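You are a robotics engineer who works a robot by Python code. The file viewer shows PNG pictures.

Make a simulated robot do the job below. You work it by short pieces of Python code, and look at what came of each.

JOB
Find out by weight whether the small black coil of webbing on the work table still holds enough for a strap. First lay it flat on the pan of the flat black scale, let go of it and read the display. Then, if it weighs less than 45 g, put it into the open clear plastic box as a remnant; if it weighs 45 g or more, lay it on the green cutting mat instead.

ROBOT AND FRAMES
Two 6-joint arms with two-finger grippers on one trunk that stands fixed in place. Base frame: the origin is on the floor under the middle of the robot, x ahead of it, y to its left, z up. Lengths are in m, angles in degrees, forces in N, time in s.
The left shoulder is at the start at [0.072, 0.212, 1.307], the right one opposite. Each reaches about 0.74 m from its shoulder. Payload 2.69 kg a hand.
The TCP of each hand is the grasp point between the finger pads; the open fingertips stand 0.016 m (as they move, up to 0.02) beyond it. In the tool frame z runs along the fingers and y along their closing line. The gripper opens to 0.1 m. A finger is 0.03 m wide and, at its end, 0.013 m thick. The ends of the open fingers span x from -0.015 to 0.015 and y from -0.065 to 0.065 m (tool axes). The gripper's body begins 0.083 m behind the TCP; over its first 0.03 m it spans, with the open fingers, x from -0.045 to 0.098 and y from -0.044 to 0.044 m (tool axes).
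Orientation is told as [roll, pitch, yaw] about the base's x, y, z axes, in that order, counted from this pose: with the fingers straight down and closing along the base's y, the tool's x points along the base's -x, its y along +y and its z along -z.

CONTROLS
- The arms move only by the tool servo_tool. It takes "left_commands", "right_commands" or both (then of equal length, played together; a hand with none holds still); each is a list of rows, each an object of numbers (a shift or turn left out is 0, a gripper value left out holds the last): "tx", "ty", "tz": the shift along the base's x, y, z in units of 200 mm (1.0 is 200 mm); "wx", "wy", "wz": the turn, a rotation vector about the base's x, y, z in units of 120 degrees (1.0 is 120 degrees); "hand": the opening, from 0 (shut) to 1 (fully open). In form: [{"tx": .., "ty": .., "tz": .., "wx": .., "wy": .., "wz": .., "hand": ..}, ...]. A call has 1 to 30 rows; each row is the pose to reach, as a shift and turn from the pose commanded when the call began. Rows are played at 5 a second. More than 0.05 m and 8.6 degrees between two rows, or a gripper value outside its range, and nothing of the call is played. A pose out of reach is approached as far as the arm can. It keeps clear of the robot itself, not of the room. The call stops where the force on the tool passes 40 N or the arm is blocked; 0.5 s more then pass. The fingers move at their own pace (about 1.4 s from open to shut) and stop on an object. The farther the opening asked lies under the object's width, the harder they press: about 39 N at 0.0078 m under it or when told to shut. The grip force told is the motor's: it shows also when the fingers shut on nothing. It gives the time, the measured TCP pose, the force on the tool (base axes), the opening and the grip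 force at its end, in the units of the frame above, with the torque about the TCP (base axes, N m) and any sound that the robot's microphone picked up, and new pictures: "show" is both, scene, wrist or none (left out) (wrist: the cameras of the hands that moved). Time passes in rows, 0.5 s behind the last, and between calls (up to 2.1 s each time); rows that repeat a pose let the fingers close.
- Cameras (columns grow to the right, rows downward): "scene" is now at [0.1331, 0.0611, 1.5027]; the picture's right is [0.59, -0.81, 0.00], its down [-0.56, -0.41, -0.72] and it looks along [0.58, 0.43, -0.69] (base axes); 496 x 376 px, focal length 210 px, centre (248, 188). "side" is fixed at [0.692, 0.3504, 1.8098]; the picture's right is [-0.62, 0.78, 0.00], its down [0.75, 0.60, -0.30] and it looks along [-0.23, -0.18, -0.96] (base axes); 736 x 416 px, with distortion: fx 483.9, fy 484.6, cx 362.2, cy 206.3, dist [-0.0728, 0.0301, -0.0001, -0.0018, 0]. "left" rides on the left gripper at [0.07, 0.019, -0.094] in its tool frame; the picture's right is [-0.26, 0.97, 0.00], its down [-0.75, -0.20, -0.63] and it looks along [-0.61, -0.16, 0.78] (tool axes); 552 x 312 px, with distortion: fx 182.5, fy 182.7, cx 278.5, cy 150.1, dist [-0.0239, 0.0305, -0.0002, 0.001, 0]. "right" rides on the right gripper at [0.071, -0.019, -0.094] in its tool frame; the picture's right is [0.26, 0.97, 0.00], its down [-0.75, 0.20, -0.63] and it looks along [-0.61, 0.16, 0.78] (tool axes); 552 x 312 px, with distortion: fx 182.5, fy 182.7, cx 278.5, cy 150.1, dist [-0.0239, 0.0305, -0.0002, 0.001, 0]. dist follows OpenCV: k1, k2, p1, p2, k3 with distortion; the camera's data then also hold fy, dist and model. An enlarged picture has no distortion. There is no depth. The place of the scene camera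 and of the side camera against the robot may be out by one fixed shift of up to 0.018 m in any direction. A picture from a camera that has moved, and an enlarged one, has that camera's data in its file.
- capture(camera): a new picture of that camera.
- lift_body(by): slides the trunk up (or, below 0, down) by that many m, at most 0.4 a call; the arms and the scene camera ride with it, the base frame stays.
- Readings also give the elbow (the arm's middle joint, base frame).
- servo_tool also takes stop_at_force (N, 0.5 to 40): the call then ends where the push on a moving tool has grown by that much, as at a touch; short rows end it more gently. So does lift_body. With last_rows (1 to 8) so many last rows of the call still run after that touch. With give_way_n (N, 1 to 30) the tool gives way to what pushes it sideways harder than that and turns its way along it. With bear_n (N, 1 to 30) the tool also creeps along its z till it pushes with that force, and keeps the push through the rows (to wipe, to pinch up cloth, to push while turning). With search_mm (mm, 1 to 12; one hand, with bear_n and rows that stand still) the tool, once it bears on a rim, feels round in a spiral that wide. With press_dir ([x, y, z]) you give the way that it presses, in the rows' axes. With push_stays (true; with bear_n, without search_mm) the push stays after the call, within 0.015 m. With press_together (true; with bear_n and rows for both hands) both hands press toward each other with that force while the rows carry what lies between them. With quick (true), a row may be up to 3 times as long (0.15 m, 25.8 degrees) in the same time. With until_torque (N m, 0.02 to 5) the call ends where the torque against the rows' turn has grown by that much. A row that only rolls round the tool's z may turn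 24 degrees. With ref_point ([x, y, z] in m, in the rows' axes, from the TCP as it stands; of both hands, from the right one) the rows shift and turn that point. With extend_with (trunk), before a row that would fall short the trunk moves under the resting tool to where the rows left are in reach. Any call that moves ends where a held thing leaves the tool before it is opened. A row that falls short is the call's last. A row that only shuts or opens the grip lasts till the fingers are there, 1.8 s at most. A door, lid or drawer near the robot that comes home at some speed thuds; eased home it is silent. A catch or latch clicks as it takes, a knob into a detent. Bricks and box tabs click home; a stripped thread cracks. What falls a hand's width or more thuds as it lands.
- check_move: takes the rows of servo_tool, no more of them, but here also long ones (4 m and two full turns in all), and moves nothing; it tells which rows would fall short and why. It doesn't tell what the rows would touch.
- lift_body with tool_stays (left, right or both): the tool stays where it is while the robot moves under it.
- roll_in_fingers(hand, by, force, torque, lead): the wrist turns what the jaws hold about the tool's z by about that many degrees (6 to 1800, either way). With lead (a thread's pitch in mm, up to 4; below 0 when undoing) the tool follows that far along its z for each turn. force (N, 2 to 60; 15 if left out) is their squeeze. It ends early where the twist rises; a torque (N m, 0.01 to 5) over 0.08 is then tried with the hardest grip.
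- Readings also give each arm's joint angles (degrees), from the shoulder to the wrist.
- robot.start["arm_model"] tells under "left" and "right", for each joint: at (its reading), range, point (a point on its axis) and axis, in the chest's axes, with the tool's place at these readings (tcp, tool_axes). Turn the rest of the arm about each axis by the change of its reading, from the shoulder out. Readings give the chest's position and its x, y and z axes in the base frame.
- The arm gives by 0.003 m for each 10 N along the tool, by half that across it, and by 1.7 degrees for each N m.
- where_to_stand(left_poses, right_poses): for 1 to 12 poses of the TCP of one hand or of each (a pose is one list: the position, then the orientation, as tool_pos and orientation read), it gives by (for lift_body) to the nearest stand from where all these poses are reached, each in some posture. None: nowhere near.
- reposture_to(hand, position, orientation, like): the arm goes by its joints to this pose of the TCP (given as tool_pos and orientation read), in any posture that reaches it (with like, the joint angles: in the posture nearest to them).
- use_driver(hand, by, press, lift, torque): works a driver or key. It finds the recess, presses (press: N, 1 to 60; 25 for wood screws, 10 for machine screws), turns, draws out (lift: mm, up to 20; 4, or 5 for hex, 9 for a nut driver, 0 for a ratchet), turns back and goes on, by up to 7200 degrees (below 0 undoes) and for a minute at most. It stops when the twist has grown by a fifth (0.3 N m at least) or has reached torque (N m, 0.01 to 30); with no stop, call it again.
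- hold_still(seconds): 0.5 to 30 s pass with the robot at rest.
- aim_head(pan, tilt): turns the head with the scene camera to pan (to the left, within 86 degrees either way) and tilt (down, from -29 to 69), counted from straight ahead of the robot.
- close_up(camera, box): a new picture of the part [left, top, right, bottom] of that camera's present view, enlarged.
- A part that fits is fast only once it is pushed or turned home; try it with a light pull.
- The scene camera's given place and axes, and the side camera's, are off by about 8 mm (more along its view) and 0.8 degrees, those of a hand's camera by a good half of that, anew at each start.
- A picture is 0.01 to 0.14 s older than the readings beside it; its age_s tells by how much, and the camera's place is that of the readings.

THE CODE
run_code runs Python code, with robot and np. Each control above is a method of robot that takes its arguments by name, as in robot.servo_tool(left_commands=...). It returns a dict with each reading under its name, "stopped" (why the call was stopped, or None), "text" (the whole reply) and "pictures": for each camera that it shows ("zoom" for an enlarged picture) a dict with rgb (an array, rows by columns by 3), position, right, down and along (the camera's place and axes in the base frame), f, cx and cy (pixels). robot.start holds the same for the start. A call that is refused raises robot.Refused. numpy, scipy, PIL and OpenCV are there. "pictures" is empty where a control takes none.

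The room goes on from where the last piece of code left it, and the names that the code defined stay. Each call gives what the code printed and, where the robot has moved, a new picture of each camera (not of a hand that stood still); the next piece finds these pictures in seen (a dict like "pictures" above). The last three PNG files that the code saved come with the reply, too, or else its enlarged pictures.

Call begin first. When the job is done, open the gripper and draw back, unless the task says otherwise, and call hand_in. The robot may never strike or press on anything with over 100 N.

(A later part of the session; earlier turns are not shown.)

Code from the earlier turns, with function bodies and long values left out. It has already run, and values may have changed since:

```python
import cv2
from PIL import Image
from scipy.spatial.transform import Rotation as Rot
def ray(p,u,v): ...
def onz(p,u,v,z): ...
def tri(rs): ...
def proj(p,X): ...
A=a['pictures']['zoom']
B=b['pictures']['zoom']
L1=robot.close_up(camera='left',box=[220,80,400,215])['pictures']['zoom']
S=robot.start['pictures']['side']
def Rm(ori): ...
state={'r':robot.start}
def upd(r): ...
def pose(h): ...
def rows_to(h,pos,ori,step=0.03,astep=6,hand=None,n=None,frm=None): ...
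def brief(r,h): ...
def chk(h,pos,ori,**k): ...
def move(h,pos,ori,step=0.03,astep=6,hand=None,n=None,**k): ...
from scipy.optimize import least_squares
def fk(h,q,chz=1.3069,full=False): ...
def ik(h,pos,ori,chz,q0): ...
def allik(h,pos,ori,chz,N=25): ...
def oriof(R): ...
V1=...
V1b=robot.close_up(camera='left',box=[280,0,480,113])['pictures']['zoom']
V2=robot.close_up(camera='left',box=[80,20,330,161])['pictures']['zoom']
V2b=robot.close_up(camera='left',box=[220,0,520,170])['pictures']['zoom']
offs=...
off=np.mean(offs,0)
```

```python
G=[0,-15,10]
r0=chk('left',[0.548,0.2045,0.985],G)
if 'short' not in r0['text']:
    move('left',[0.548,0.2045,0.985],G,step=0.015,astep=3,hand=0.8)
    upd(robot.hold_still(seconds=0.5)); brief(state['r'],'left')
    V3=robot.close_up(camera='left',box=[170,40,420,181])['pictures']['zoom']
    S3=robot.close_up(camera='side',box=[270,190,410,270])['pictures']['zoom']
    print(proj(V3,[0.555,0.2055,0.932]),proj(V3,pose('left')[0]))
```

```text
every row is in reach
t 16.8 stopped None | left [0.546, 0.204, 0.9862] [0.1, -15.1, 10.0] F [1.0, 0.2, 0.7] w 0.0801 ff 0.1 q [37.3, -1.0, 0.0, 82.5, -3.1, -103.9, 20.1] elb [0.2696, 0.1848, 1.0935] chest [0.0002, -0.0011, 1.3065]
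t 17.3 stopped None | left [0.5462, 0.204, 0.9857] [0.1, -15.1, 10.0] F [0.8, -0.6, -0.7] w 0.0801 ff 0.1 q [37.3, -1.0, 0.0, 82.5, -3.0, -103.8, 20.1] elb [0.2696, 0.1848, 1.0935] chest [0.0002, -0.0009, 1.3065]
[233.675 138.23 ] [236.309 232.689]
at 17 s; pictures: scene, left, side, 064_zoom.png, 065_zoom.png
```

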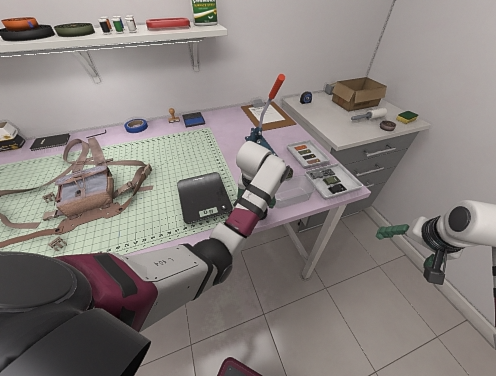

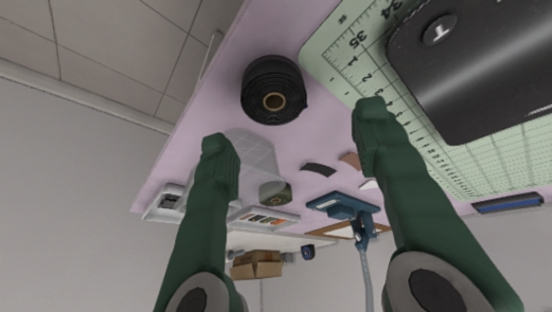

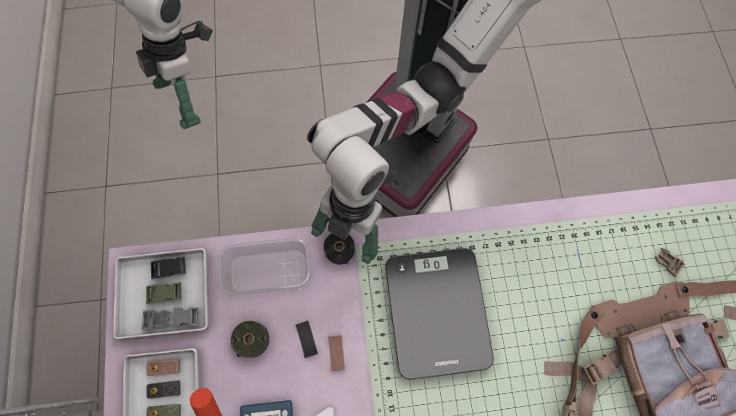

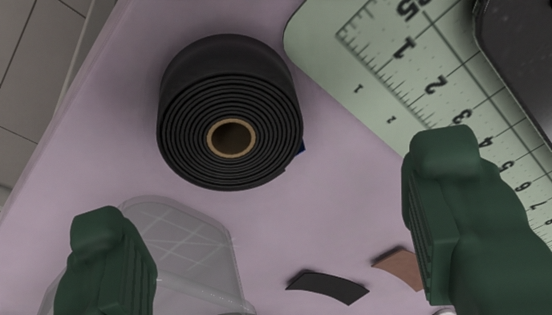

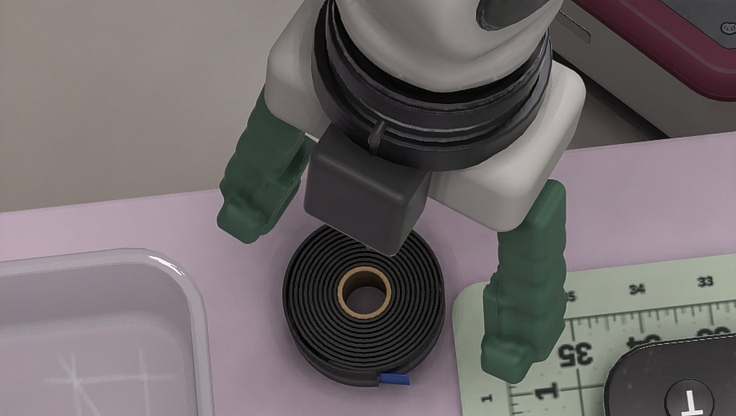

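```python
def overlay(p,name,pts,s=2):
    im=cv2.resize(p['rgb'].copy(),None,fx=s,fy=s,interpolation=cv2.INTER_CUBIC)
    for X,col in pts:
        u,v=proj(p,X); cv2.circle(im,(int(round((u+.5)*s)),int(round((v+.5)*s))),3,col,-1)
    Image.fromarray(im).save(name)
def fingerpts(h):
    p,o=pose(h);R=Rm(o);w=state['r'][h+'_width']/2
    return [(p+R@np.array([x,sg*y,z]),(255,0,0) if z>0 else (255,255,0)) for x in(-.015,.015) for sg in(-1,1) for y,z in((w,.017),(w+.013,.017),(w,0))]
overlay(V3,'ov1.png',fingerpts('left'))
print(tri([ray(V1,290.5,153),ray(V2,267.5,245),ray(V3,231,137)]))
move('left',[0.552,0.2045,0.945],G,step=0.006,stop_at_force=4)
V4=robot.close_up(camera='left',box=[170,60,420,201])['pictures']['zoom']
S4=robot.close_up(camera='side',box=[270,190,410,270])['pictures']['zoom']
Image.fromarray(V4['rgb']).save('v4.png');Image.fromarray(S4['rgb']).save('s4.png')
```

```text
(array([0.555, 0.205, 0.931]), [0.0005, 0.0005, 0.0006])
t 19.4 stopped None | left [0.5515, 0.2043, 0.9448] [0.1, -15.1, 10.0] F [0.1, -0.4, 0.3] w 0.0801 ff 0.0 q [35.8, -1.4, 0.0, 74.8, -3.6, -94.8, 20.3] elb [0.264, 0.1833, 1.09] chest [-0.0, -0.0007, 1.3065]
at 19 s; pictures: scene, left, side, ov1.png, v4.png, s4.png
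```

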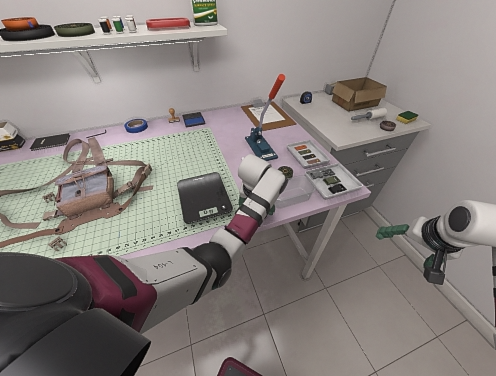

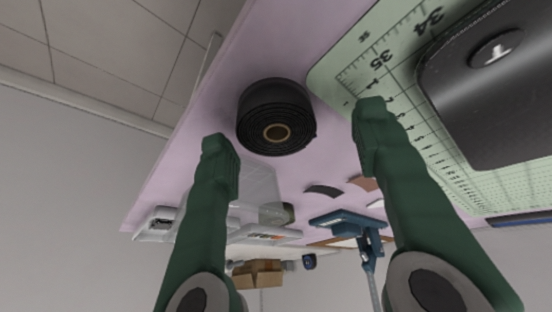

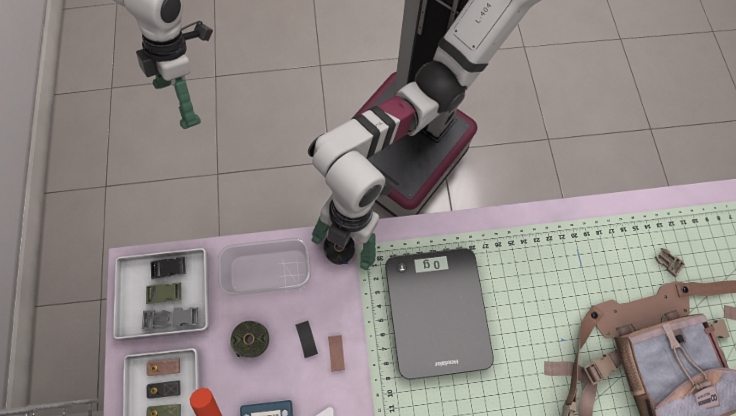

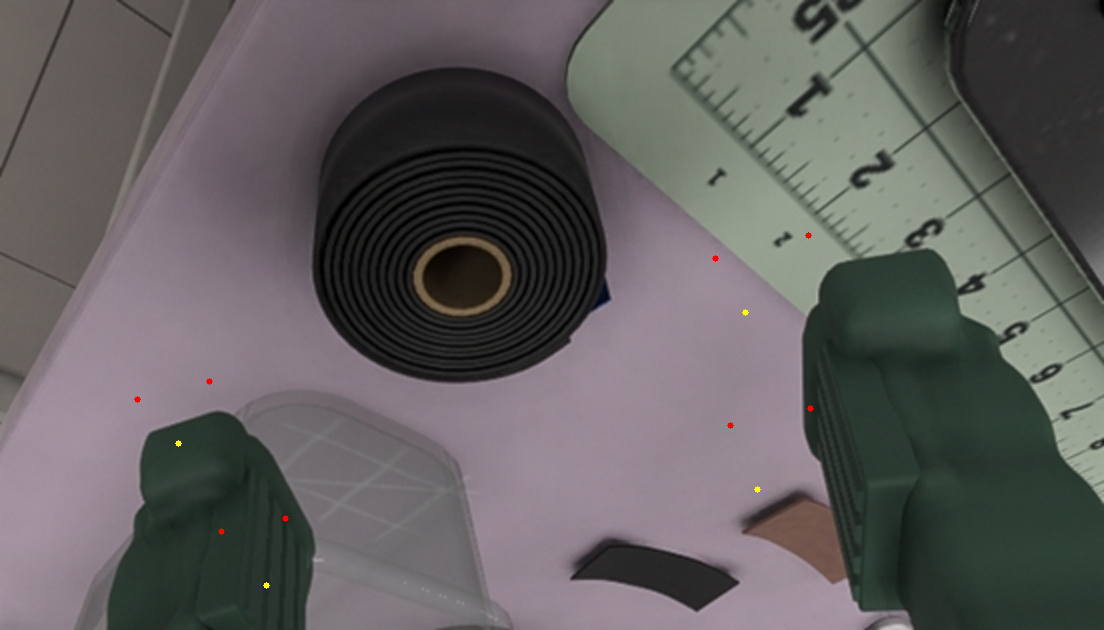

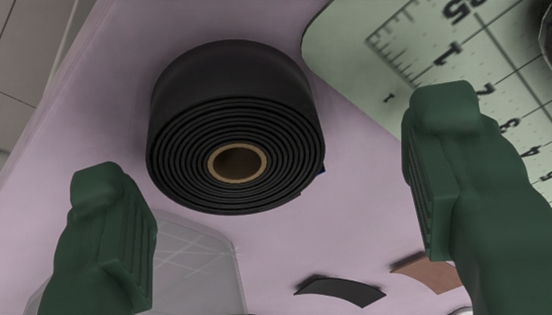

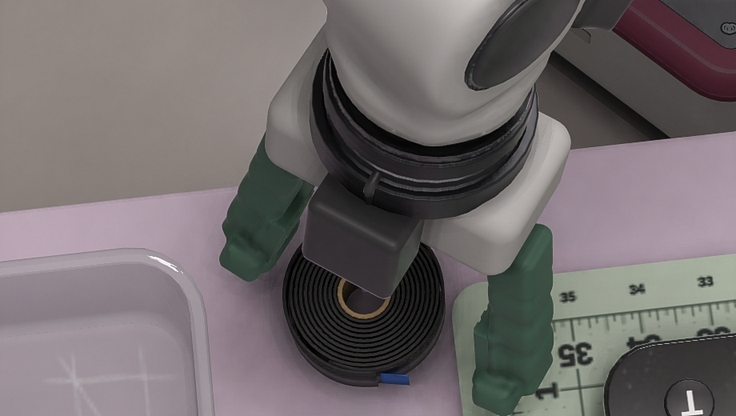

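```python
FL=robot.close_up(camera='left',box=[160,120,290,210])['pictures']['zoom']
FR=robot.close_up(camera='left',box=[310,90,440,190])['pictures']['zoom']
p,o=pose('left');R=Rm(o)
def tray(P,u,v):
    oo,d=ray(P,u,v); return R.T@(oo-p),R.T@d
def sym(r1,r2,sep):
    (o1,d1),(o2,d2)=r1,r2
    t=np.linalg.lstsq(np.c_[-d1,d2],np.array([0,sep,0])-(o2-o1),rcond=None)[0]
    return o1+t[0]*d1,o2+t[1]*d2
print(sym(tray(V4,96,183),tray(V4,444,106),0.093))
print('coil in tool frame (camera-based)',R.T@(onz(V4,238,162,0.9315)-p),onz(V4,238,162,0.9315))
```

```text
(array([ 0.016, -0.037, -0.005]), array([ 0.016,  0.056, -0.005]))
coil in tool frame (camera-based) [ 0.001 -0.     0.013] [0.554 0.205 0.931]
at 19 s; pictures: 071_zoom.png, 072_zoom.png
```

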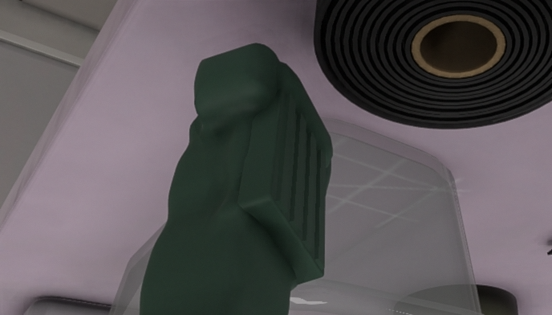

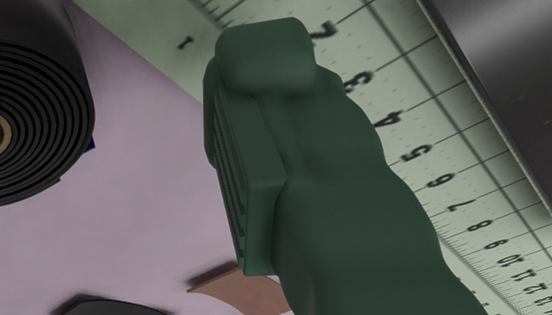

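```python
print(sym(tray(FL,272,203),tray(FR,249,183),0.0801))
print(sym(tray(FL,324,277),tray(FR,246,275),0.0801))
print('tip',sym(tray(FL,262,44),tray(FR,228,25),0.084))
# side camera: fingertips against coil
for nm,(u,v) in dict(f1=(245,275),f2=(497,410)).items(): print(nm,onz(S4,u,v,0.927))
print('coil side',onz(S4,364,292,0.9315))
```

```text
(array([ 0.002, -0.032, -0.023]), array([ 0.003,  0.048, -0.022]))
(array([-0.02 , -0.032, -0.022]), array([-0.02 ,  0.048, -0.022]))
tip (array([ 0.019, -0.032,  0.001]), array([0.02 , 0.052, 0.001]))
f1 [0.587 0.157 0.927]
f2 [0.569 0.259 0.927]
coil side [0.566 0.196 0.931]
at 19 s; pictures: none, as the robot has not moved
```

```python
views=[]
def snap(box=[130,10,450,191]):
    upd(robot.hold_still(seconds=0.5))
    z=robot.close_up(camera='left',box=box)['pictures']['zoom']
    views.append((z,pose('left'))); return z
move('left',[0.548,0.2,1.01],G,step=0.015)
def rolled(a): return oriof(Rm(G)@Rot.from_euler('z',a,degrees=True).as_matrix())
for a_ in (70,-60):
    o_=rolled(a_); print(o_)
    r0=chk('left',[0.548,0.2,1.01],o_,astep=7)
    if 'short' not in r0['text']:
        move('left',[0.548,0.2,1.01],o_,astep=7); snap()
move('left',[0.548,0.2,1.01],G,astep=7); snap();
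```

```text
t 20.7 stopped None | left [0.5477, 0.2008, 1.0106] [0.1, -15.1, 10.0] F [0.2, -0.3, 0.2] w 0.0801 ff 0.0 q [39.4, -1.0, 0.0, 85.1, -2.8, -108.4, 20.5] elb [0.276, 0.1806, 1.1001] chest [-0.0, -0.0008, 1.3065]
[ 14.133  -5.079 -60.63 ]
every row is in reach
t 23.2 stopped None | left [0.5482, 0.2009, 1.0105] [14.1, -5.0, -60.7] F [0.4, -0.9, 0.4] w 0.0801 ff 0.1 q [39.4, -0.9, 0.0, 84.9, -2.7, -108.4, -49.6] elb [0.276, 0.1806, 1.1001] chest [-0.0, -0.0008, 1.3065]
[-13.064  -7.435  70.853]
every row is in reach
t 27.8 stopped None | left [0.5492, 0.2009, 1.0104] [-13.2, -7.3, 71.1] F [0.5, -1.1, -0.3] w 0.0801 ff 0.2 q [39.4, -0.8, 0.0, 85.1, -2.5, -108.4, 81.0] elb [0.278, 0.1839, 1.1002] chest [0.0001, -0.0007, 1.3065]
t 30.4 stopped None | left [0.549, 0.2005, 1.0101] [0.0, -15.1, 10.0] F [0.4, 0.3, -1.2] w 0.0801 ff 0.1 q [39.3, -0.9, 0.0, 85.1, -2.6, -108.3, 20.4] elb [0.277, 0.1845, 1.0972] chest [-0.0, -0.0009, 1.3065]
at 31 s; pictures: scene, left, side, 077_zoom.png, 081_zoom.png, 084_zoom.png
```

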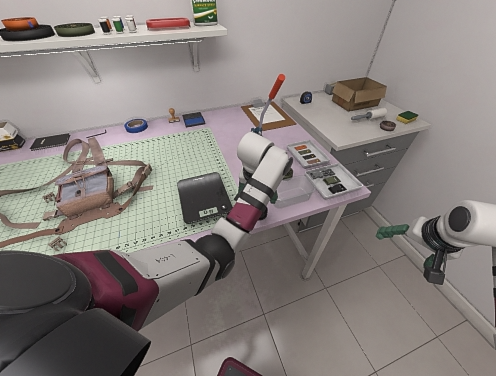

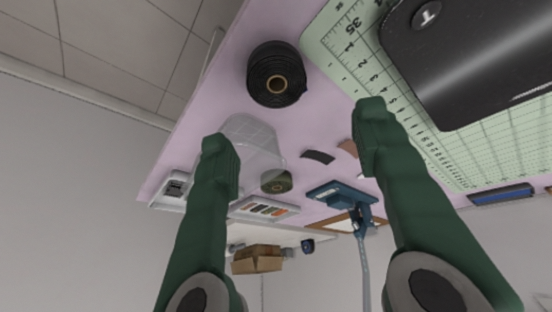

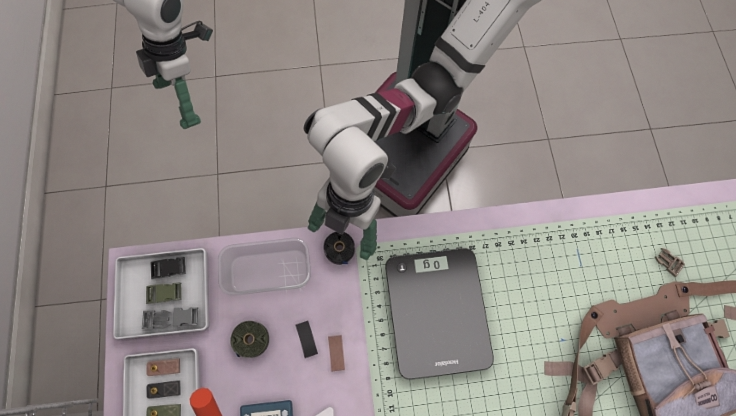

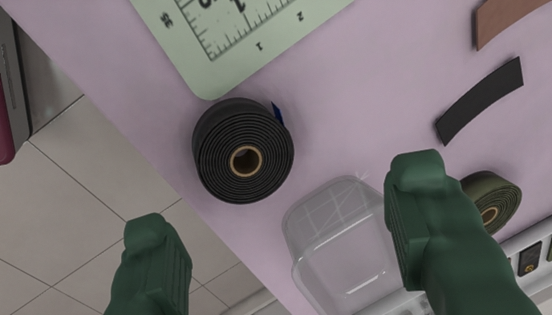

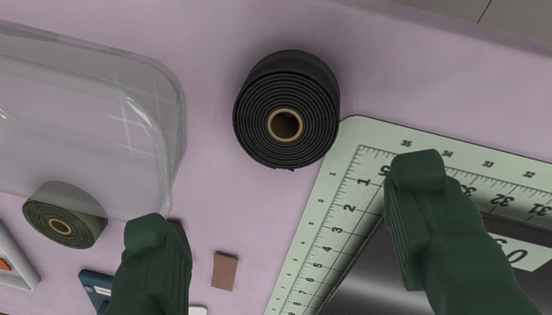

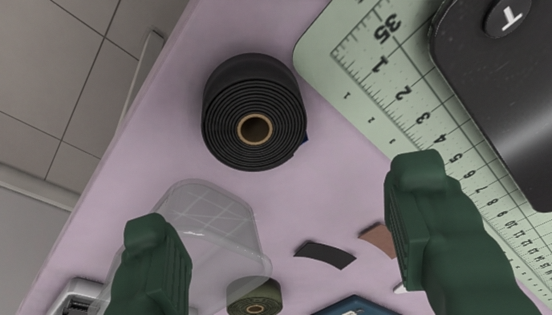

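```python
Ct=np.array([[-0.258,0.966,0],[-0.7495,-0.2,-0.631],[-0.61,-0.163,0.7755]]).T  # cam axes in tool
def camR(P): return np.c_[P['right'],P['down'],P['along']]
def corr(P,x):
    Rc=camR(P); Rt=Rc@np.linalg.inv(Ct)
    Q=dict(P); Q['position']=np.array(P['position'])+Rt@x[:3]
    Rn=Rc@Rot.from_rotvec(x[3:6]).as_matrix()
    Q['right'],Q['down'],Q['along']=Rn.T
    return Q
W0,W1,W2=[v[0] for v in views]
obs=[(0,V1,290.5,153),(0,V2,267.5,245),(0,V3,231,137),(0,V4,238,162),(0,L1,219,159),(0,W0,245.5,161),(0,W1,285.5,125),(0,W2,255,129),
(1,V1b,107,115),(1,V2,320,168),(1,L1,245,128),(1,V3,335,35),(1,V4,365,41),(1,W0,210,61),(1,W1,359,144),(1,W2,330,52),
(2,V1b,384,21),(2,V2,446,131),(2,L1,301,115),(2,W2,510,17),
(3,L1,240,265),(3,W0,489,214),(3,W1,60,227),(3,W2,254,308)]
def res(x):
    out=[]
    for k,P,u,v in obs:
        out+=list((proj(corr(P,x),x[6+3*k:9+3*k])-[u,v])/P['f']/0.004)
    return np.r_[out,x[:3]/0.005,x[3:6]/0.008]
x0=np.r_[np.zeros(6),.555,.2,.932,.531,.248,.91,.514,.319,.932,.79,.18,.93]
s=least_squares(res,x0,x_scale=0.01); X=s.x
np.set_printoptions(precision=4)
print(X[:3],np.degrees(X[3:6]),X[6:].reshape(-1,3)); print(s.fun.round(1))
print(np.sqrt(np.diag(np.linalg.inv(s.jac.T@s.jac))))
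```

```text
[ 0.002  -0.0076  0.0094] [ 0.1748  0.1016 -0.1015] [[0.5574 0.1974 0.9202]
 [0.5326 0.2405 0.8977]
 [0.5159 0.3124 0.9216]
 [0.7923 0.1793 0.9183]]
[-0.7  1.2  0.5 -0.4  0.2  0.2  0.2  0.7 -0.2 -0.1  0.1 -0.4 -0.4  0.8 -0.8 -2.4 -0.6  1.2 -0.  -1.2  0.2 -0.2  0.3 -0.5  0.2  0.6  0.8  0.1  0.4
  1.  -0.8 -1.2 -0.6  1.   1.1  0.7  0.2  0.3  0.1 -1.8  0.2  0.3 -0.3  0.4 -0.4 -0.   1.  -0.5  0.4 -1.5  1.9  0.4  0.2 -0.2]
[0.0008 0.0006 0.0032 0.0026 0.0024 0.0034 0.001  0.0004 0.0032 0.0009 0.0005 0.0032 0.0011 0.0007 0.0029 0.0038 0.001  0.0037]
at 31 s; pictures: none, as the robot has not moved
```

```python
move('left',[0.554,0.197,0.95],G,step=0.01)
move('left',[0.554,0.197,0.932],G,step=0.004,stop_at_force=4)
move('left',[0.554,0.197,0.924],G,step=0.001,stop_at_force=3)
V5=robot.close_up(camera='left',box=[170,60,420,201])['pictures']['zoom']
S5=robot.close_up(camera='side',box=[270,190,410,270])['pictures']['zoom']
```

```text
t 32.6 stopped None | left [0.5535, 0.1971, 0.9497] [-0.2, -15.1, 10.0] F [0.0, 0.6, 0.2] w 0.0801 ff 0.1 q [36.4, -2.3, 0.0, 75.0, -4.2, -95.4, 20.7] elb [0.2666, 0.1796, 1.0913] chest [0.0002, -0.0008, 1.3065]
t 34.0 stopped None | left [0.5535, 0.1972, 0.9331] [-0.2, -15.1, 10.0] F [0.1, -0.8, -0.2] w 0.0801 ff 0.0 q [35.7, -2.5, 0.0, 72.0, -4.5, -91.7, 20.8] elb [0.2582, 0.1787, 1.0898] chest [0.0001, -0.0008, 1.3065]
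t 36.1 stopped None | left [0.5546, 0.1966, 0.9246] [-0.2, -15.1, 10.0] F [0.2, 0.1, -0.1] w 0.0801 ff 0.1 q [35.4, -2.5, 0.0, 70.4, -4.5, -89.9, 20.9] elb [0.2616, 0.1773, 1.0864] chest [-0.0, -0.0008, 1.3065]
at 36 s; pictures: scene, left, side, 089_zoom.png, 090_zoom.png
```

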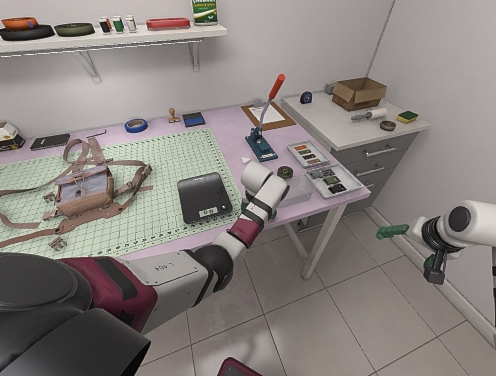

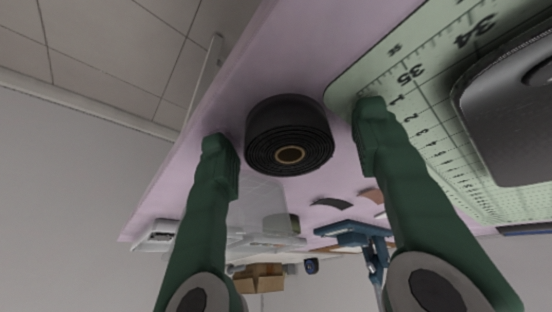

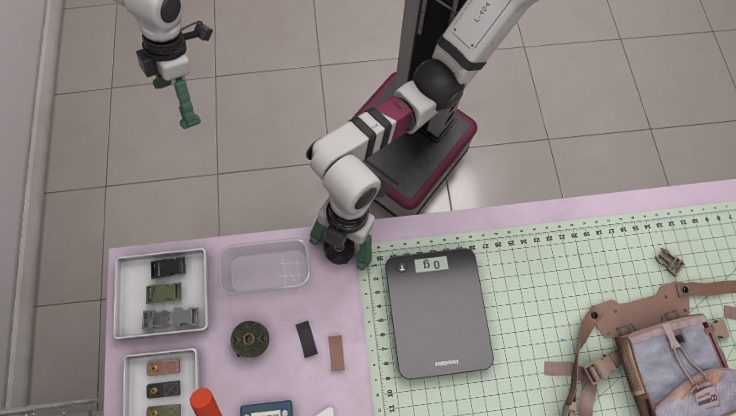

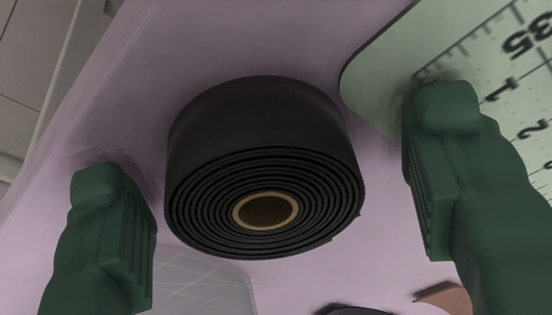

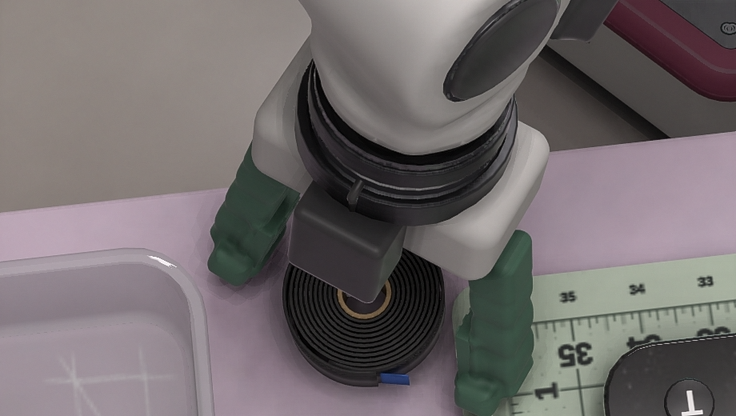

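```python
def grip(vals,h='left'):
    r=upd(robot.servo_tool(**{h+'_commands':[{'hand':float(v)} for v in vals]})); brief(r,h); return r
grip([0.7,0.62,0.56,0.51,0.51,0.51])
V6=robot.close_up(camera='left',box=[170,60,420,201])['pictures']['zoom']
```

```text
t 38.7 stopped None | left [0.5547, 0.1962, 0.9246] [-0.1, -15.1, 9.9] F [1.1, -0.4, 0.7] w 0.0577 ff 22.7 q [35.5, -2.5, 0.0, 70.3, -4.5, -89.9, 20.9] elb [0.26, 0.1769, 1.0906] chest [-0.0, -0.0008, 1.3065]
at 39 s; pictures: scene, left, side, 093_zoom.png
```

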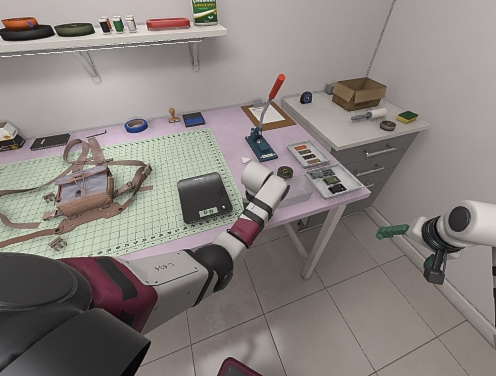

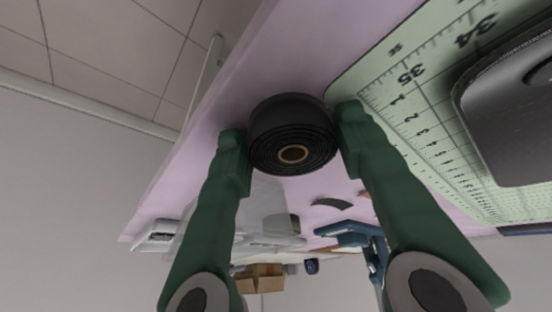

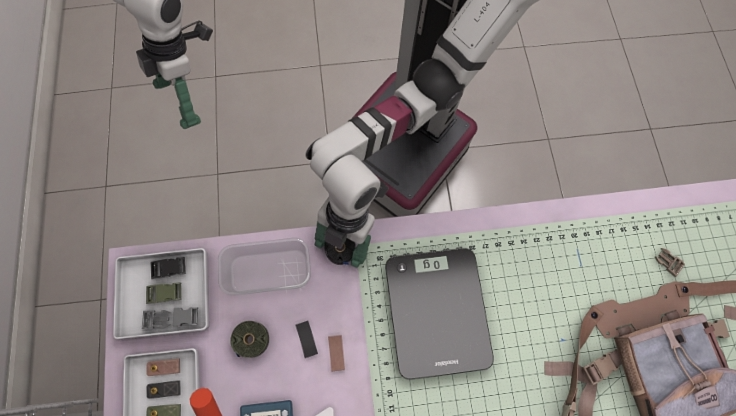

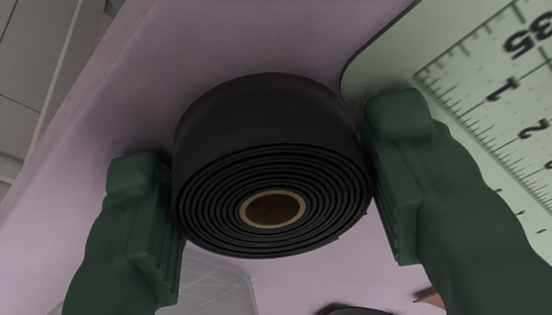

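```python
move('left',[0.554,0.197,0.94],G,step=0.005)
move('left',[0.554,0.197,0.99],G,step=0.012)
V7=robot.close_up(camera='left',box=[170,60,420,201])['pictures']['zoom']
offs=[X[6:9]-onz(B,363,195,X[8]),X[9:12]-onz(B,559,243,X[11]),X[12:15]-onz(A,616,151,X[14])]
off=np.mean(offs,0);print(offs)
cs=[onz(S,u,v,0.919)+off for u,v in[(385,254),(474,247),(495,370),(398,380)]];print(np.array(cs),np.mean(cs,0))
print('disp',onz(S,431,264,0.919)+off)
chk('left',[0.536,0.42,0.99],G)
```

```text
t 39.8 stopped None | left [0.5542, 0.1973, 0.9402] [-0.2, -15.1, 9.9] F [0.2, -0.9, -0.1] w 0.0577 ff 23.2 q [36.1, -2.3, 0.0, 73.4, -4.2, -93.4, 20.7] elb [0.261, 0.1799, 1.0902] chest [0.0003, -0.0007, 1.3065]
t 41.2 stopped None | left [0.5539, 0.1975, 0.9897] [-0.2, -15.1, 9.9] F [0.0, -0.1, -0.4] w 0.0577 ff 22.8 q [38.9, -1.5, 0.0, 80.6, -3.3, -103.4, 20.8] elb [0.275, 0.1811, 1.0994] chest [-0.0, -0.0008, 1.3065]
[array([-0.0069,  0.0037,  0.    ]), array([-0.0067,  0.0031,  0.    ]), array([-0.0076,  0.0026,  0.    ])]
[[0.5152 0.2729 0.919 ]
 [0.4    0.3965 0.919 ]
 [0.5589 0.5535 0.919 ]
 [0.6781 0.4285 0.919 ]] [0.538  0.4129 0.919 ]
disp [0.4767 0.3517 0.919 ]
every row is in reach
at 41 s; pictures: scene, left, side, 097_zoom.png
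```

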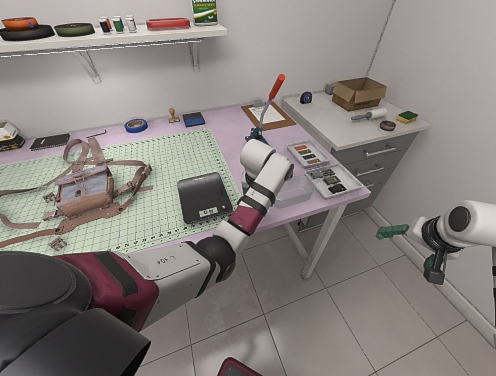

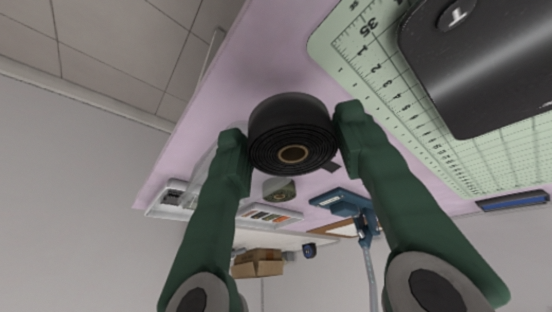

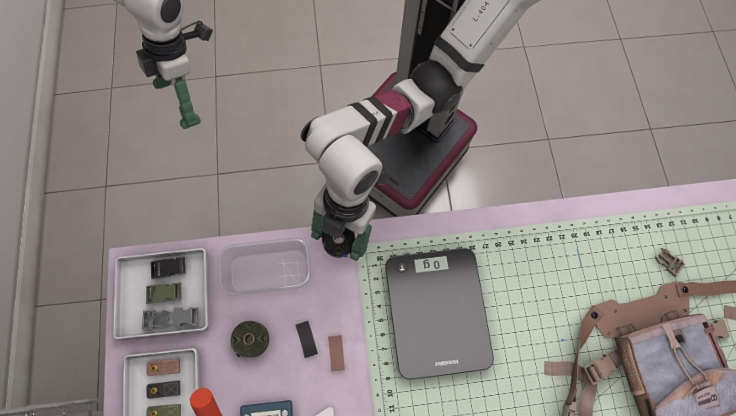

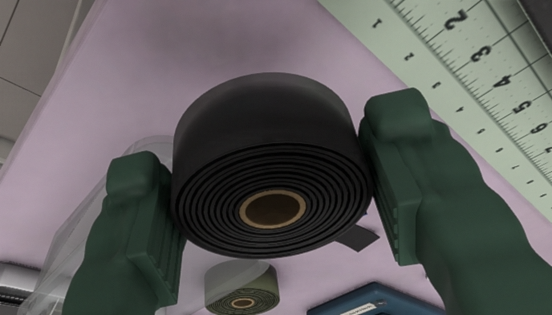

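```python
move('left',[0.541,0.419,0.99],G,step=0.018)
move('left',[0.541,0.419,0.958],G,step=0.005,stop_at_force=3)
Z=robot.close_up(camera='side',box=[350,220,550,390])['pictures']['zoom']
```

```text
t 44.3 stopped None | left [0.5407, 0.4204, 0.9896] [-0.2, -15.1, 9.9] F [0.3, 0.0, -0.2] w 0.0577 ff 22.8 q [33.5, 32.6, 0.0, 75.5, 28.8, -94.9, 11.5] elb [0.2577, 0.3436, 1.1298] chest [0.0001, -0.0006, 1.3065]
t 46.0 stopped None | left [0.5401, 0.4206, 0.9573] [-0.2, -15.1, 9.9] F [0.5, -0.1, -0.3] w 0.0577 ff 23.0 q [32.8, 30.4, 0.0, 70.1, 26.7, -89.2, 9.4] elb [0.2561, 0.3391, 1.1173] chest [-0.0, -0.0005, 1.3065]
at 46 s; pictures: scene, left, side, 102_zoom.png
```

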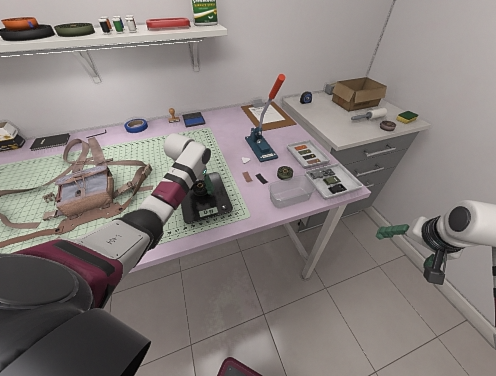

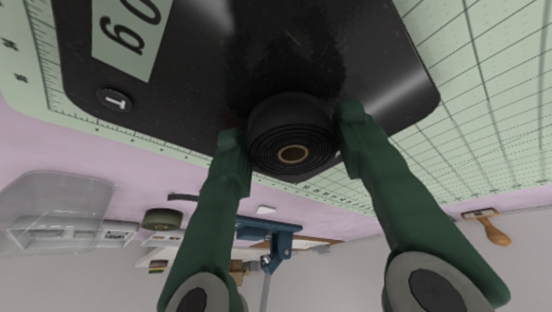

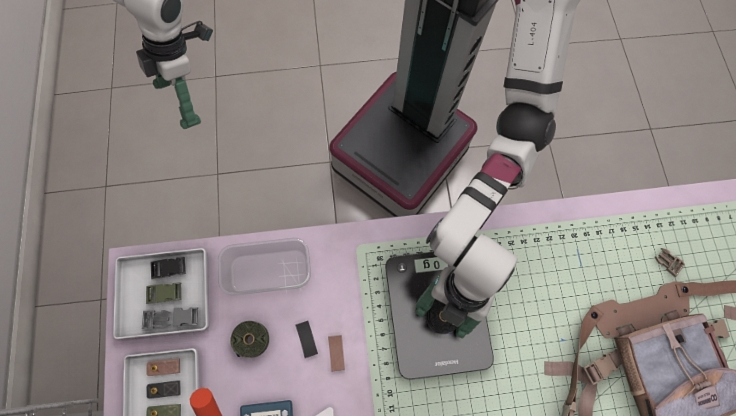

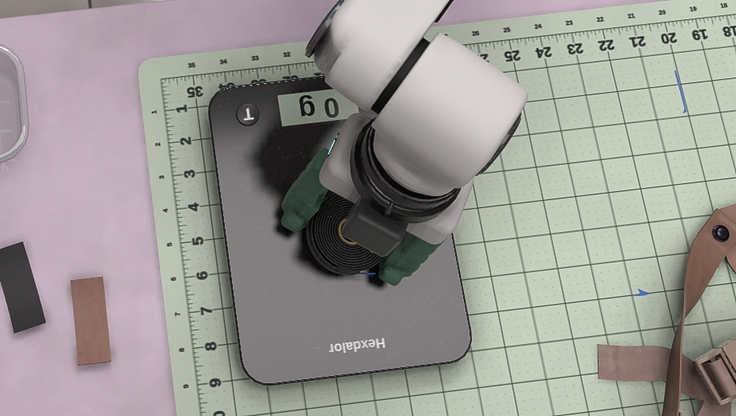

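```python
r=move('left',[0.541,0.419,0.940],G,step=0.0006,stop_at_force=2)
Z=robot.close_up(camera='side',box=[350,220,550,390])['pictures']['zoom']
```

```text
Traceback (most recent call last):
  File "code25", line 2, in <module>
    r=move('left',[0.541,0.419,0.940],G,step=0.0006,stop_at_force=2)
  File "code5", line 29, in move
    r=upd(robot.servo_tool(**{h+'_commands':rows},**k))
          ~~~~~~~~~~~~~~~~^^^^^^^^^^^^^^^^^^^^^^^^^^^^
Refused: the rows must be a list of 1 to 30 entries
at 46 s; pictures: none, as the robot has not moved
```

```python
r=move('left',[0.541,0.419,0.940],G,n=24,stop_at_force=2)
Z=robot.close_up(camera='side',box=[350,220,550,390])['pictures']['zoom']
```

```text
!! time: 50.9
left_tool_pos: [0.5408, 0.4192, 0.9446]
left_orientation: [-0.1, -15.1, 9.9]
left_force: [0.4, -0.4, 1.4]
left_moment: [-0.01, 0.03, 0.02]
left_width: 0.0577
left_finger_force: 22.8
left_joint angles: [32.6, 29.4, 0.0, 67.7, 25.8, -86.7, 8.6]
left_elbow: [0.2541, 0.3339, 1.1155]
right_tool_pos: [0.5411, -0.21, 1.005]
right_orientation: [8.2, -16.8, -17.1]
right_force: [0.6, 0.0, -0.1]
right_moment: [-0.02, 0.03, -0.02]
right_width: 0.1
right_finger_force: 0.0
right_joint angles: [34.9, 22.1, 0.0, 85.0, -155.8, 99.8, -154.8]
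right_elbow: [0.269, -0.3004, 1.1107]
left joints allow a turn about the tool's z of: [180.0, -160.0]
trunk travel left (down, up): [-0.866, 0.074]
chest position: [-0.0001, -0.0008, 1.3065]
chest axes: [[1.0, 0.0, -0.0001], [0.0, 1.0, 0.0], [0.0001, 0.0, 1.0]]
head pan, tilt: [25.0, 45.1]
stopped in row 22 (left hand): the force on the tool changed by as much as was asked; the commanded pose now lies on the row's line, as far along as the tool got
t 50.9 stopped stopped in row 22 (left hand): the force on the tool changed by as much as was asked; the commanded pose now lies on the row's line, as far along as the tool got | left [0.5408, 0.4192, 0.9446] [-0.1, -15.1, 9.9] F [0.4, -0.4, 1.4] w 0.0577 ff 22.8 q [32.6, 29.4, 0.0, 67.7, 25.8, -86.7, 8.6] elb [0.2541, 0.3339, 1.1155] chest [-0.0001, -0.0008, 1.3065]
at 51 s; pictures: scene, left, side, 105_zoom.png
```

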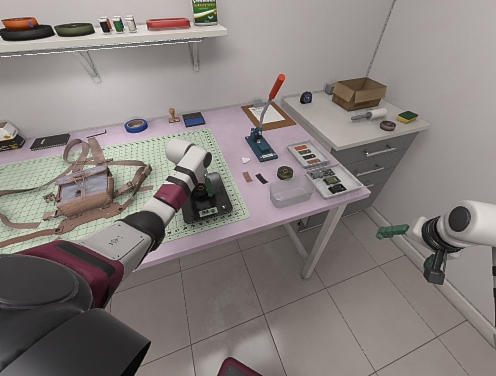

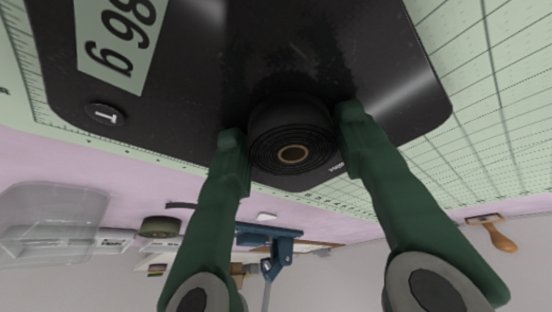

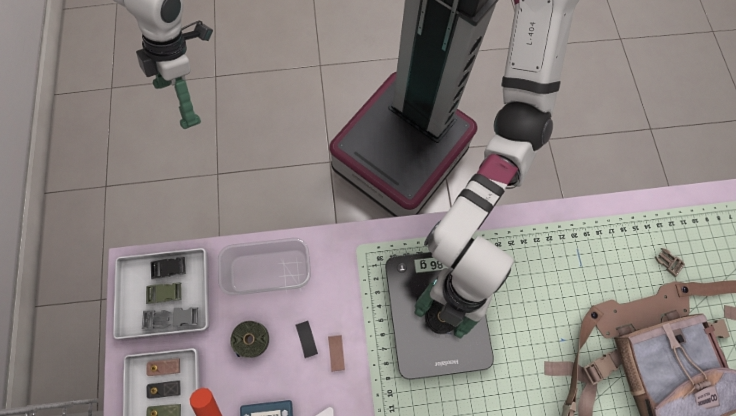

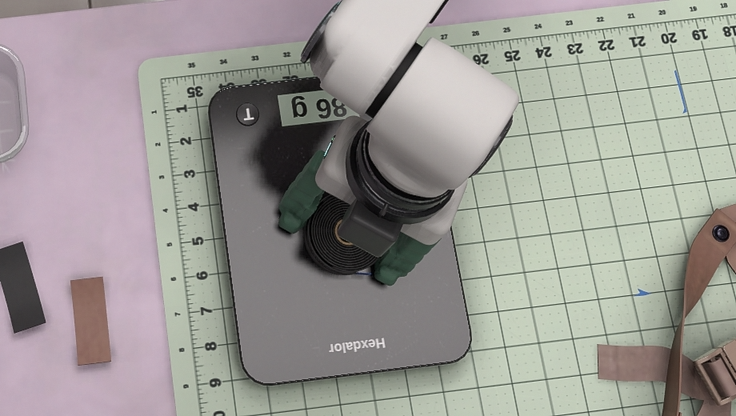

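```python
grip([0.58,0.64,0.72,0.8,0.8,0.8])
move('left',[0.541,0.419,1.0],G,step=0.01)
move('left',[0.53,0.47,1.03],[0,-18,10],step=0.015)
upd(robot.hold_still(seconds=3))
Z=robot.close_up(camera='side',box=[350,220,550,390])['pictures']['zoom']
Z2=robot.close_up(camera='scene',box=[165,165,245,230])['pictures']['zoom']
```

```text
t 52.6 stopped None | left [0.5407, 0.4192, 0.9428] [-0.1, -15.0, 9.9] F [-0.6, -0.4, -0.3] w 0.0795 ff 0.0 q [32.4, 29.4, 0.0, 68.0, 25.7, -86.8, 8.7] elb [0.2555, 0.3348, 1.1135] chest [0.0001, -0.0006, 1.3065]
t 54.2 stopped None | left [0.5417, 0.4197, 0.9981] [-0.1, -15.1, 9.9] F [0.0, 0.3, 0.7] w 0.0795 ff 0.1 q [34.2, 33.3, 0.0, 76.5, 29.4, -96.6, 12.0] elb [0.2579, 0.3495, 1.131] chest [-0.0, -0.0007, 1.3065]
t 55.5 stopped None | left [0.5273, 0.4706, 1.0313] [0.4, -17.8, 10.0] F [0.9, -0.8, 0.7] w 0.0795 ff 0.1 q [31.9, 42.8, 0.0, 79.1, 38.0, -95.1, 11.0] elb [0.243, 0.3914, 1.1517] chest [-0.0004, -0.0002, 1.3065]
at 59 s; pictures: scene, left, side, 111_zoom.png, 112_zoom.png
```

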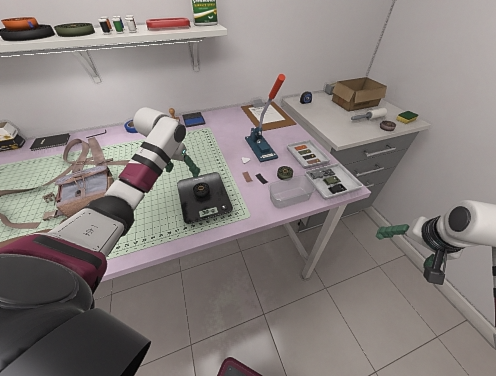

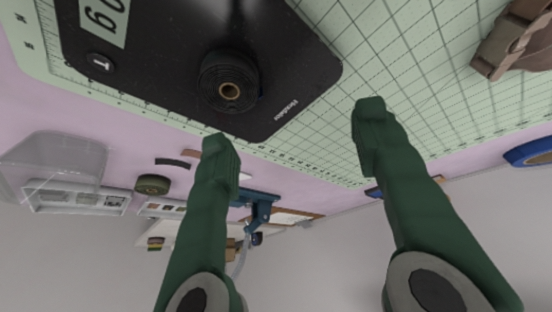

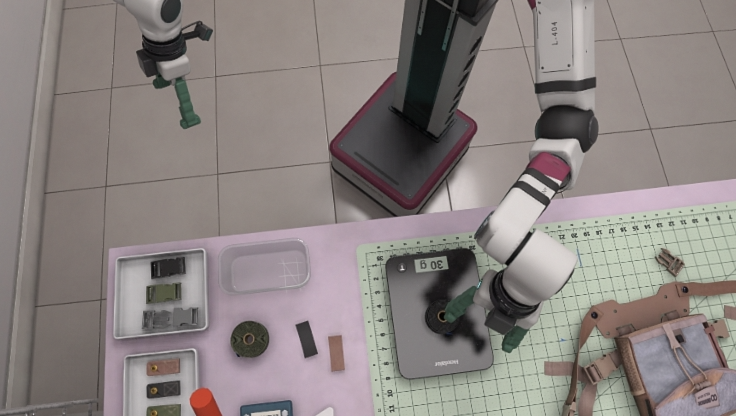

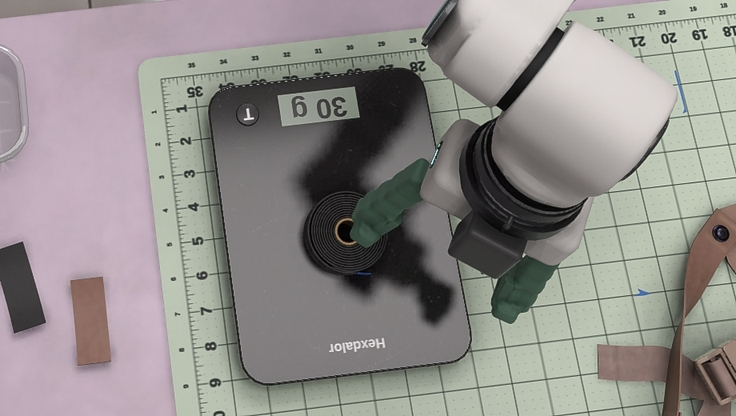

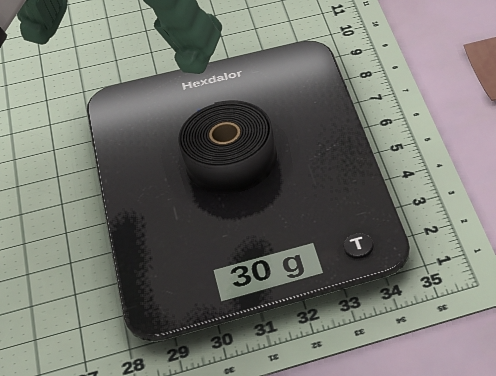

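```python
upd(robot.hold_still(seconds=2))
Z2=robot.close_up(camera='scene',box=[165,165,245,230])['pictures']['zoom']
BS=robot.close_up(camera='side',box=[205,230,325,303])['pictures']['zoom']
BC=robot.close_up(camera='scene',box=[255,160,330,217])['pictures']['zoom']
V8=seen['left']
```

```text
at 61 s; pictures: scene, side, 115_zoom.png, 116_zoom.png, 117_zoom.png
```

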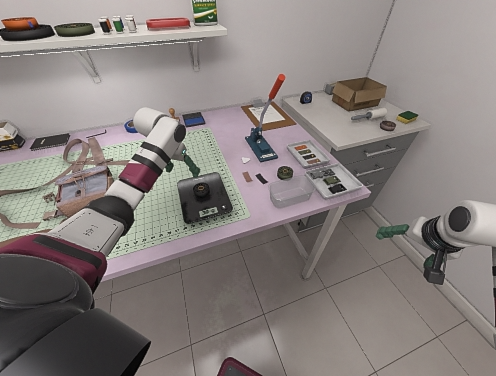

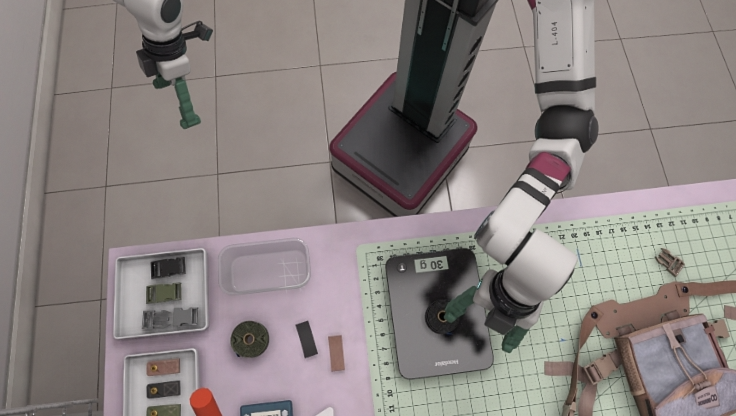

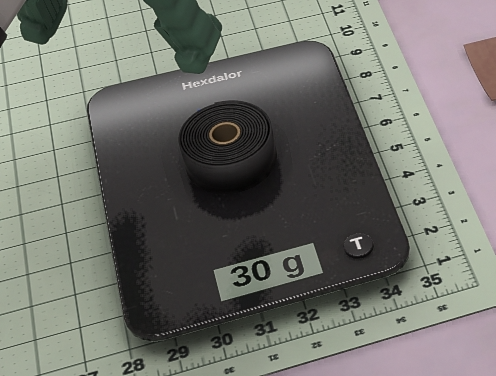

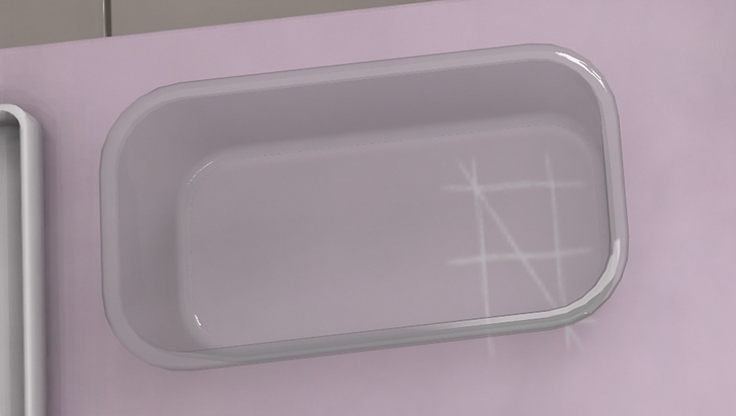

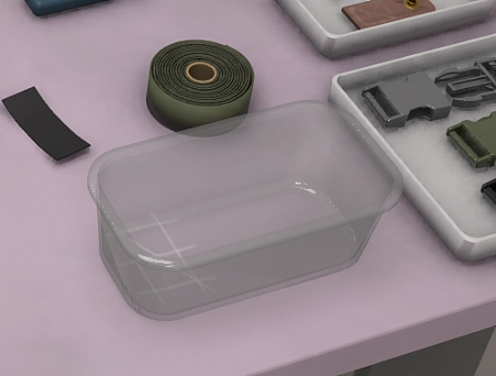

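```python
def shifted(P,o):
    Q=dict(P);Q['position']=np.array(P['position'])+o;return Q
offc1=X[15:18]-onz(BC,201,73,X[17]); offc2=X[12:15]-onz(Z2,357,244,X[14]); print(offc1,offc2)
offs_ol=X[15:18]-onz(A,245,325,X[17]); print('side off at olive',offs_ol,off)
BSc=shifted(BS,(off+offs_ol)/2); BCc=shifted(BC,(offc1+offc2)/2)
def sdf(xy,c,ang,a,b_,r):
    d=np.array(xy)-c; u=d@[np.cos(ang),np.sin(ang)]; v=d@[-np.sin(ang),np.cos(ang)]
    q=np.stack([np.abs(u)-a+r,np.abs(v)-b_+r],-1)
    return np.linalg.norm(np.maximum(q,0),axis=-1)+np.minimum(q.max(-1),0)-r
rimS=[(200,80),(350,62),(520,43),(590,60),(619,110),(627,230),(612,292),(555,328),(400,345),(195,370),(130,355),(104,300),(100,170),(120,112)]
rimC=[(87,183),(110,151),(200,124),(300,101),(345,110),(401,180),(385,212),(300,236),(190,266),(130,250)]
def f(x):
    return np.r_[[sdf(onz(BSc,u,v,x[6])[:2],x[:2],x[2],x[3],x[4],x[5]) for u,v in rimS],[sdf(onz(BCc,u,v,x[6])[:2],x[:2],x[2],x[3],x[4],x[5]) for u,v in rimC]]
s=least_squares(f,[.67,.12,np.radians(-46),.08,.045,.025,.955],x_scale=.01); bx=s.x
print(bx,np.degrees(bx[2]),np.abs(s.fun).max())
def tobox(p): 
    d=np.array(p)[:2]-bx[:2];a_=bx[2];return np.array([d@[np.cos(a_),np.sin(a_)],d@[-np.sin(a_),np.cos(a_)]])
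print('inner rim',[tobox(onz(BSc,u,v,bx[6])) for u,v in[(350,78),(118,230),(608,180),(400,328)]])
print('floor',[tobox(onz(BSc,u,v,0.899)) for u,v in[(380,138),(190,250),(605,200)]],[tobox(onz(BCc,u,v,0.897)) for u,v in[(260,296),(112,278),(165,320),(358,255)]])
def rimpts(z,a,b_,r):
    out=[]
    for k,(sx,sy) in enumerate([(1,1),(-1,1),(-1,-1),(1,-1)]):
        for t in np.linspace(k*90,k*90+90,6):
            out.append([sx*(a-r)+r*np.cos(np.radians(t)),sy*(b_-r)+r*np.sin(np.radians(t))])
    out=np.array(out+[out[0]]); o2=[]
    for i in range(len(out)-1):
        n=max(1,int(np.linalg.norm(out[i+1]-out[i])/0.008))
        o2+=[out[i]+(out[i+1]-out[i])*j/n for j in range(n)]
    o2=np.array(o2);c_,s_=np.cos(bx[2]),np.sin(bx[2])
    return np.c_[bx[0]+o2[:,0]*c_-o2[:,1]*s_,bx[1]+o2[:,0]*s_+o2[:,1]*c_,np.full(len(o2),z)]
rp=[(p_,(255,0,0)) for p_ in rimpts(bx[6],*bx[3:6])]
overlay(corr(W0,X),'o1.png',rp);overlay(corr(W1,X),'o2.png',rp);overlay(corr(V8,X),'o3.png',rp)
```

```text
[-0.0362 -0.0076  0.    ] [-0.0254 -0.0119  0.    ]
side off at olive [-0.0035  0.0051  0.    ] [-0.0071  0.0031  0.    ]
[ 0.6766  0.1196 -0.7841  0.0829  0.0471  0.0254  0.9547] -44.92839923652384 0.004054601333579037
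inner rim [array([ 0.0005, -0.0404]), array([0.0756, 0.0003]), array([-0.0789,  0.0019]), array([-0.0108,  0.041 ])]
floor [array([ 0.0019, -0.0324]), array([ 0.0671, -0.0015]), array([-0.0722, -0.0026])] [array([ 0.0007, -0.0391]), array([-0.073 ,  0.0023]), array([-0.0581, -0.0364]), array([ 0.0701, -0.031 ])]
at 61 s; pictures: o1.png, o2.png, o3.png
```

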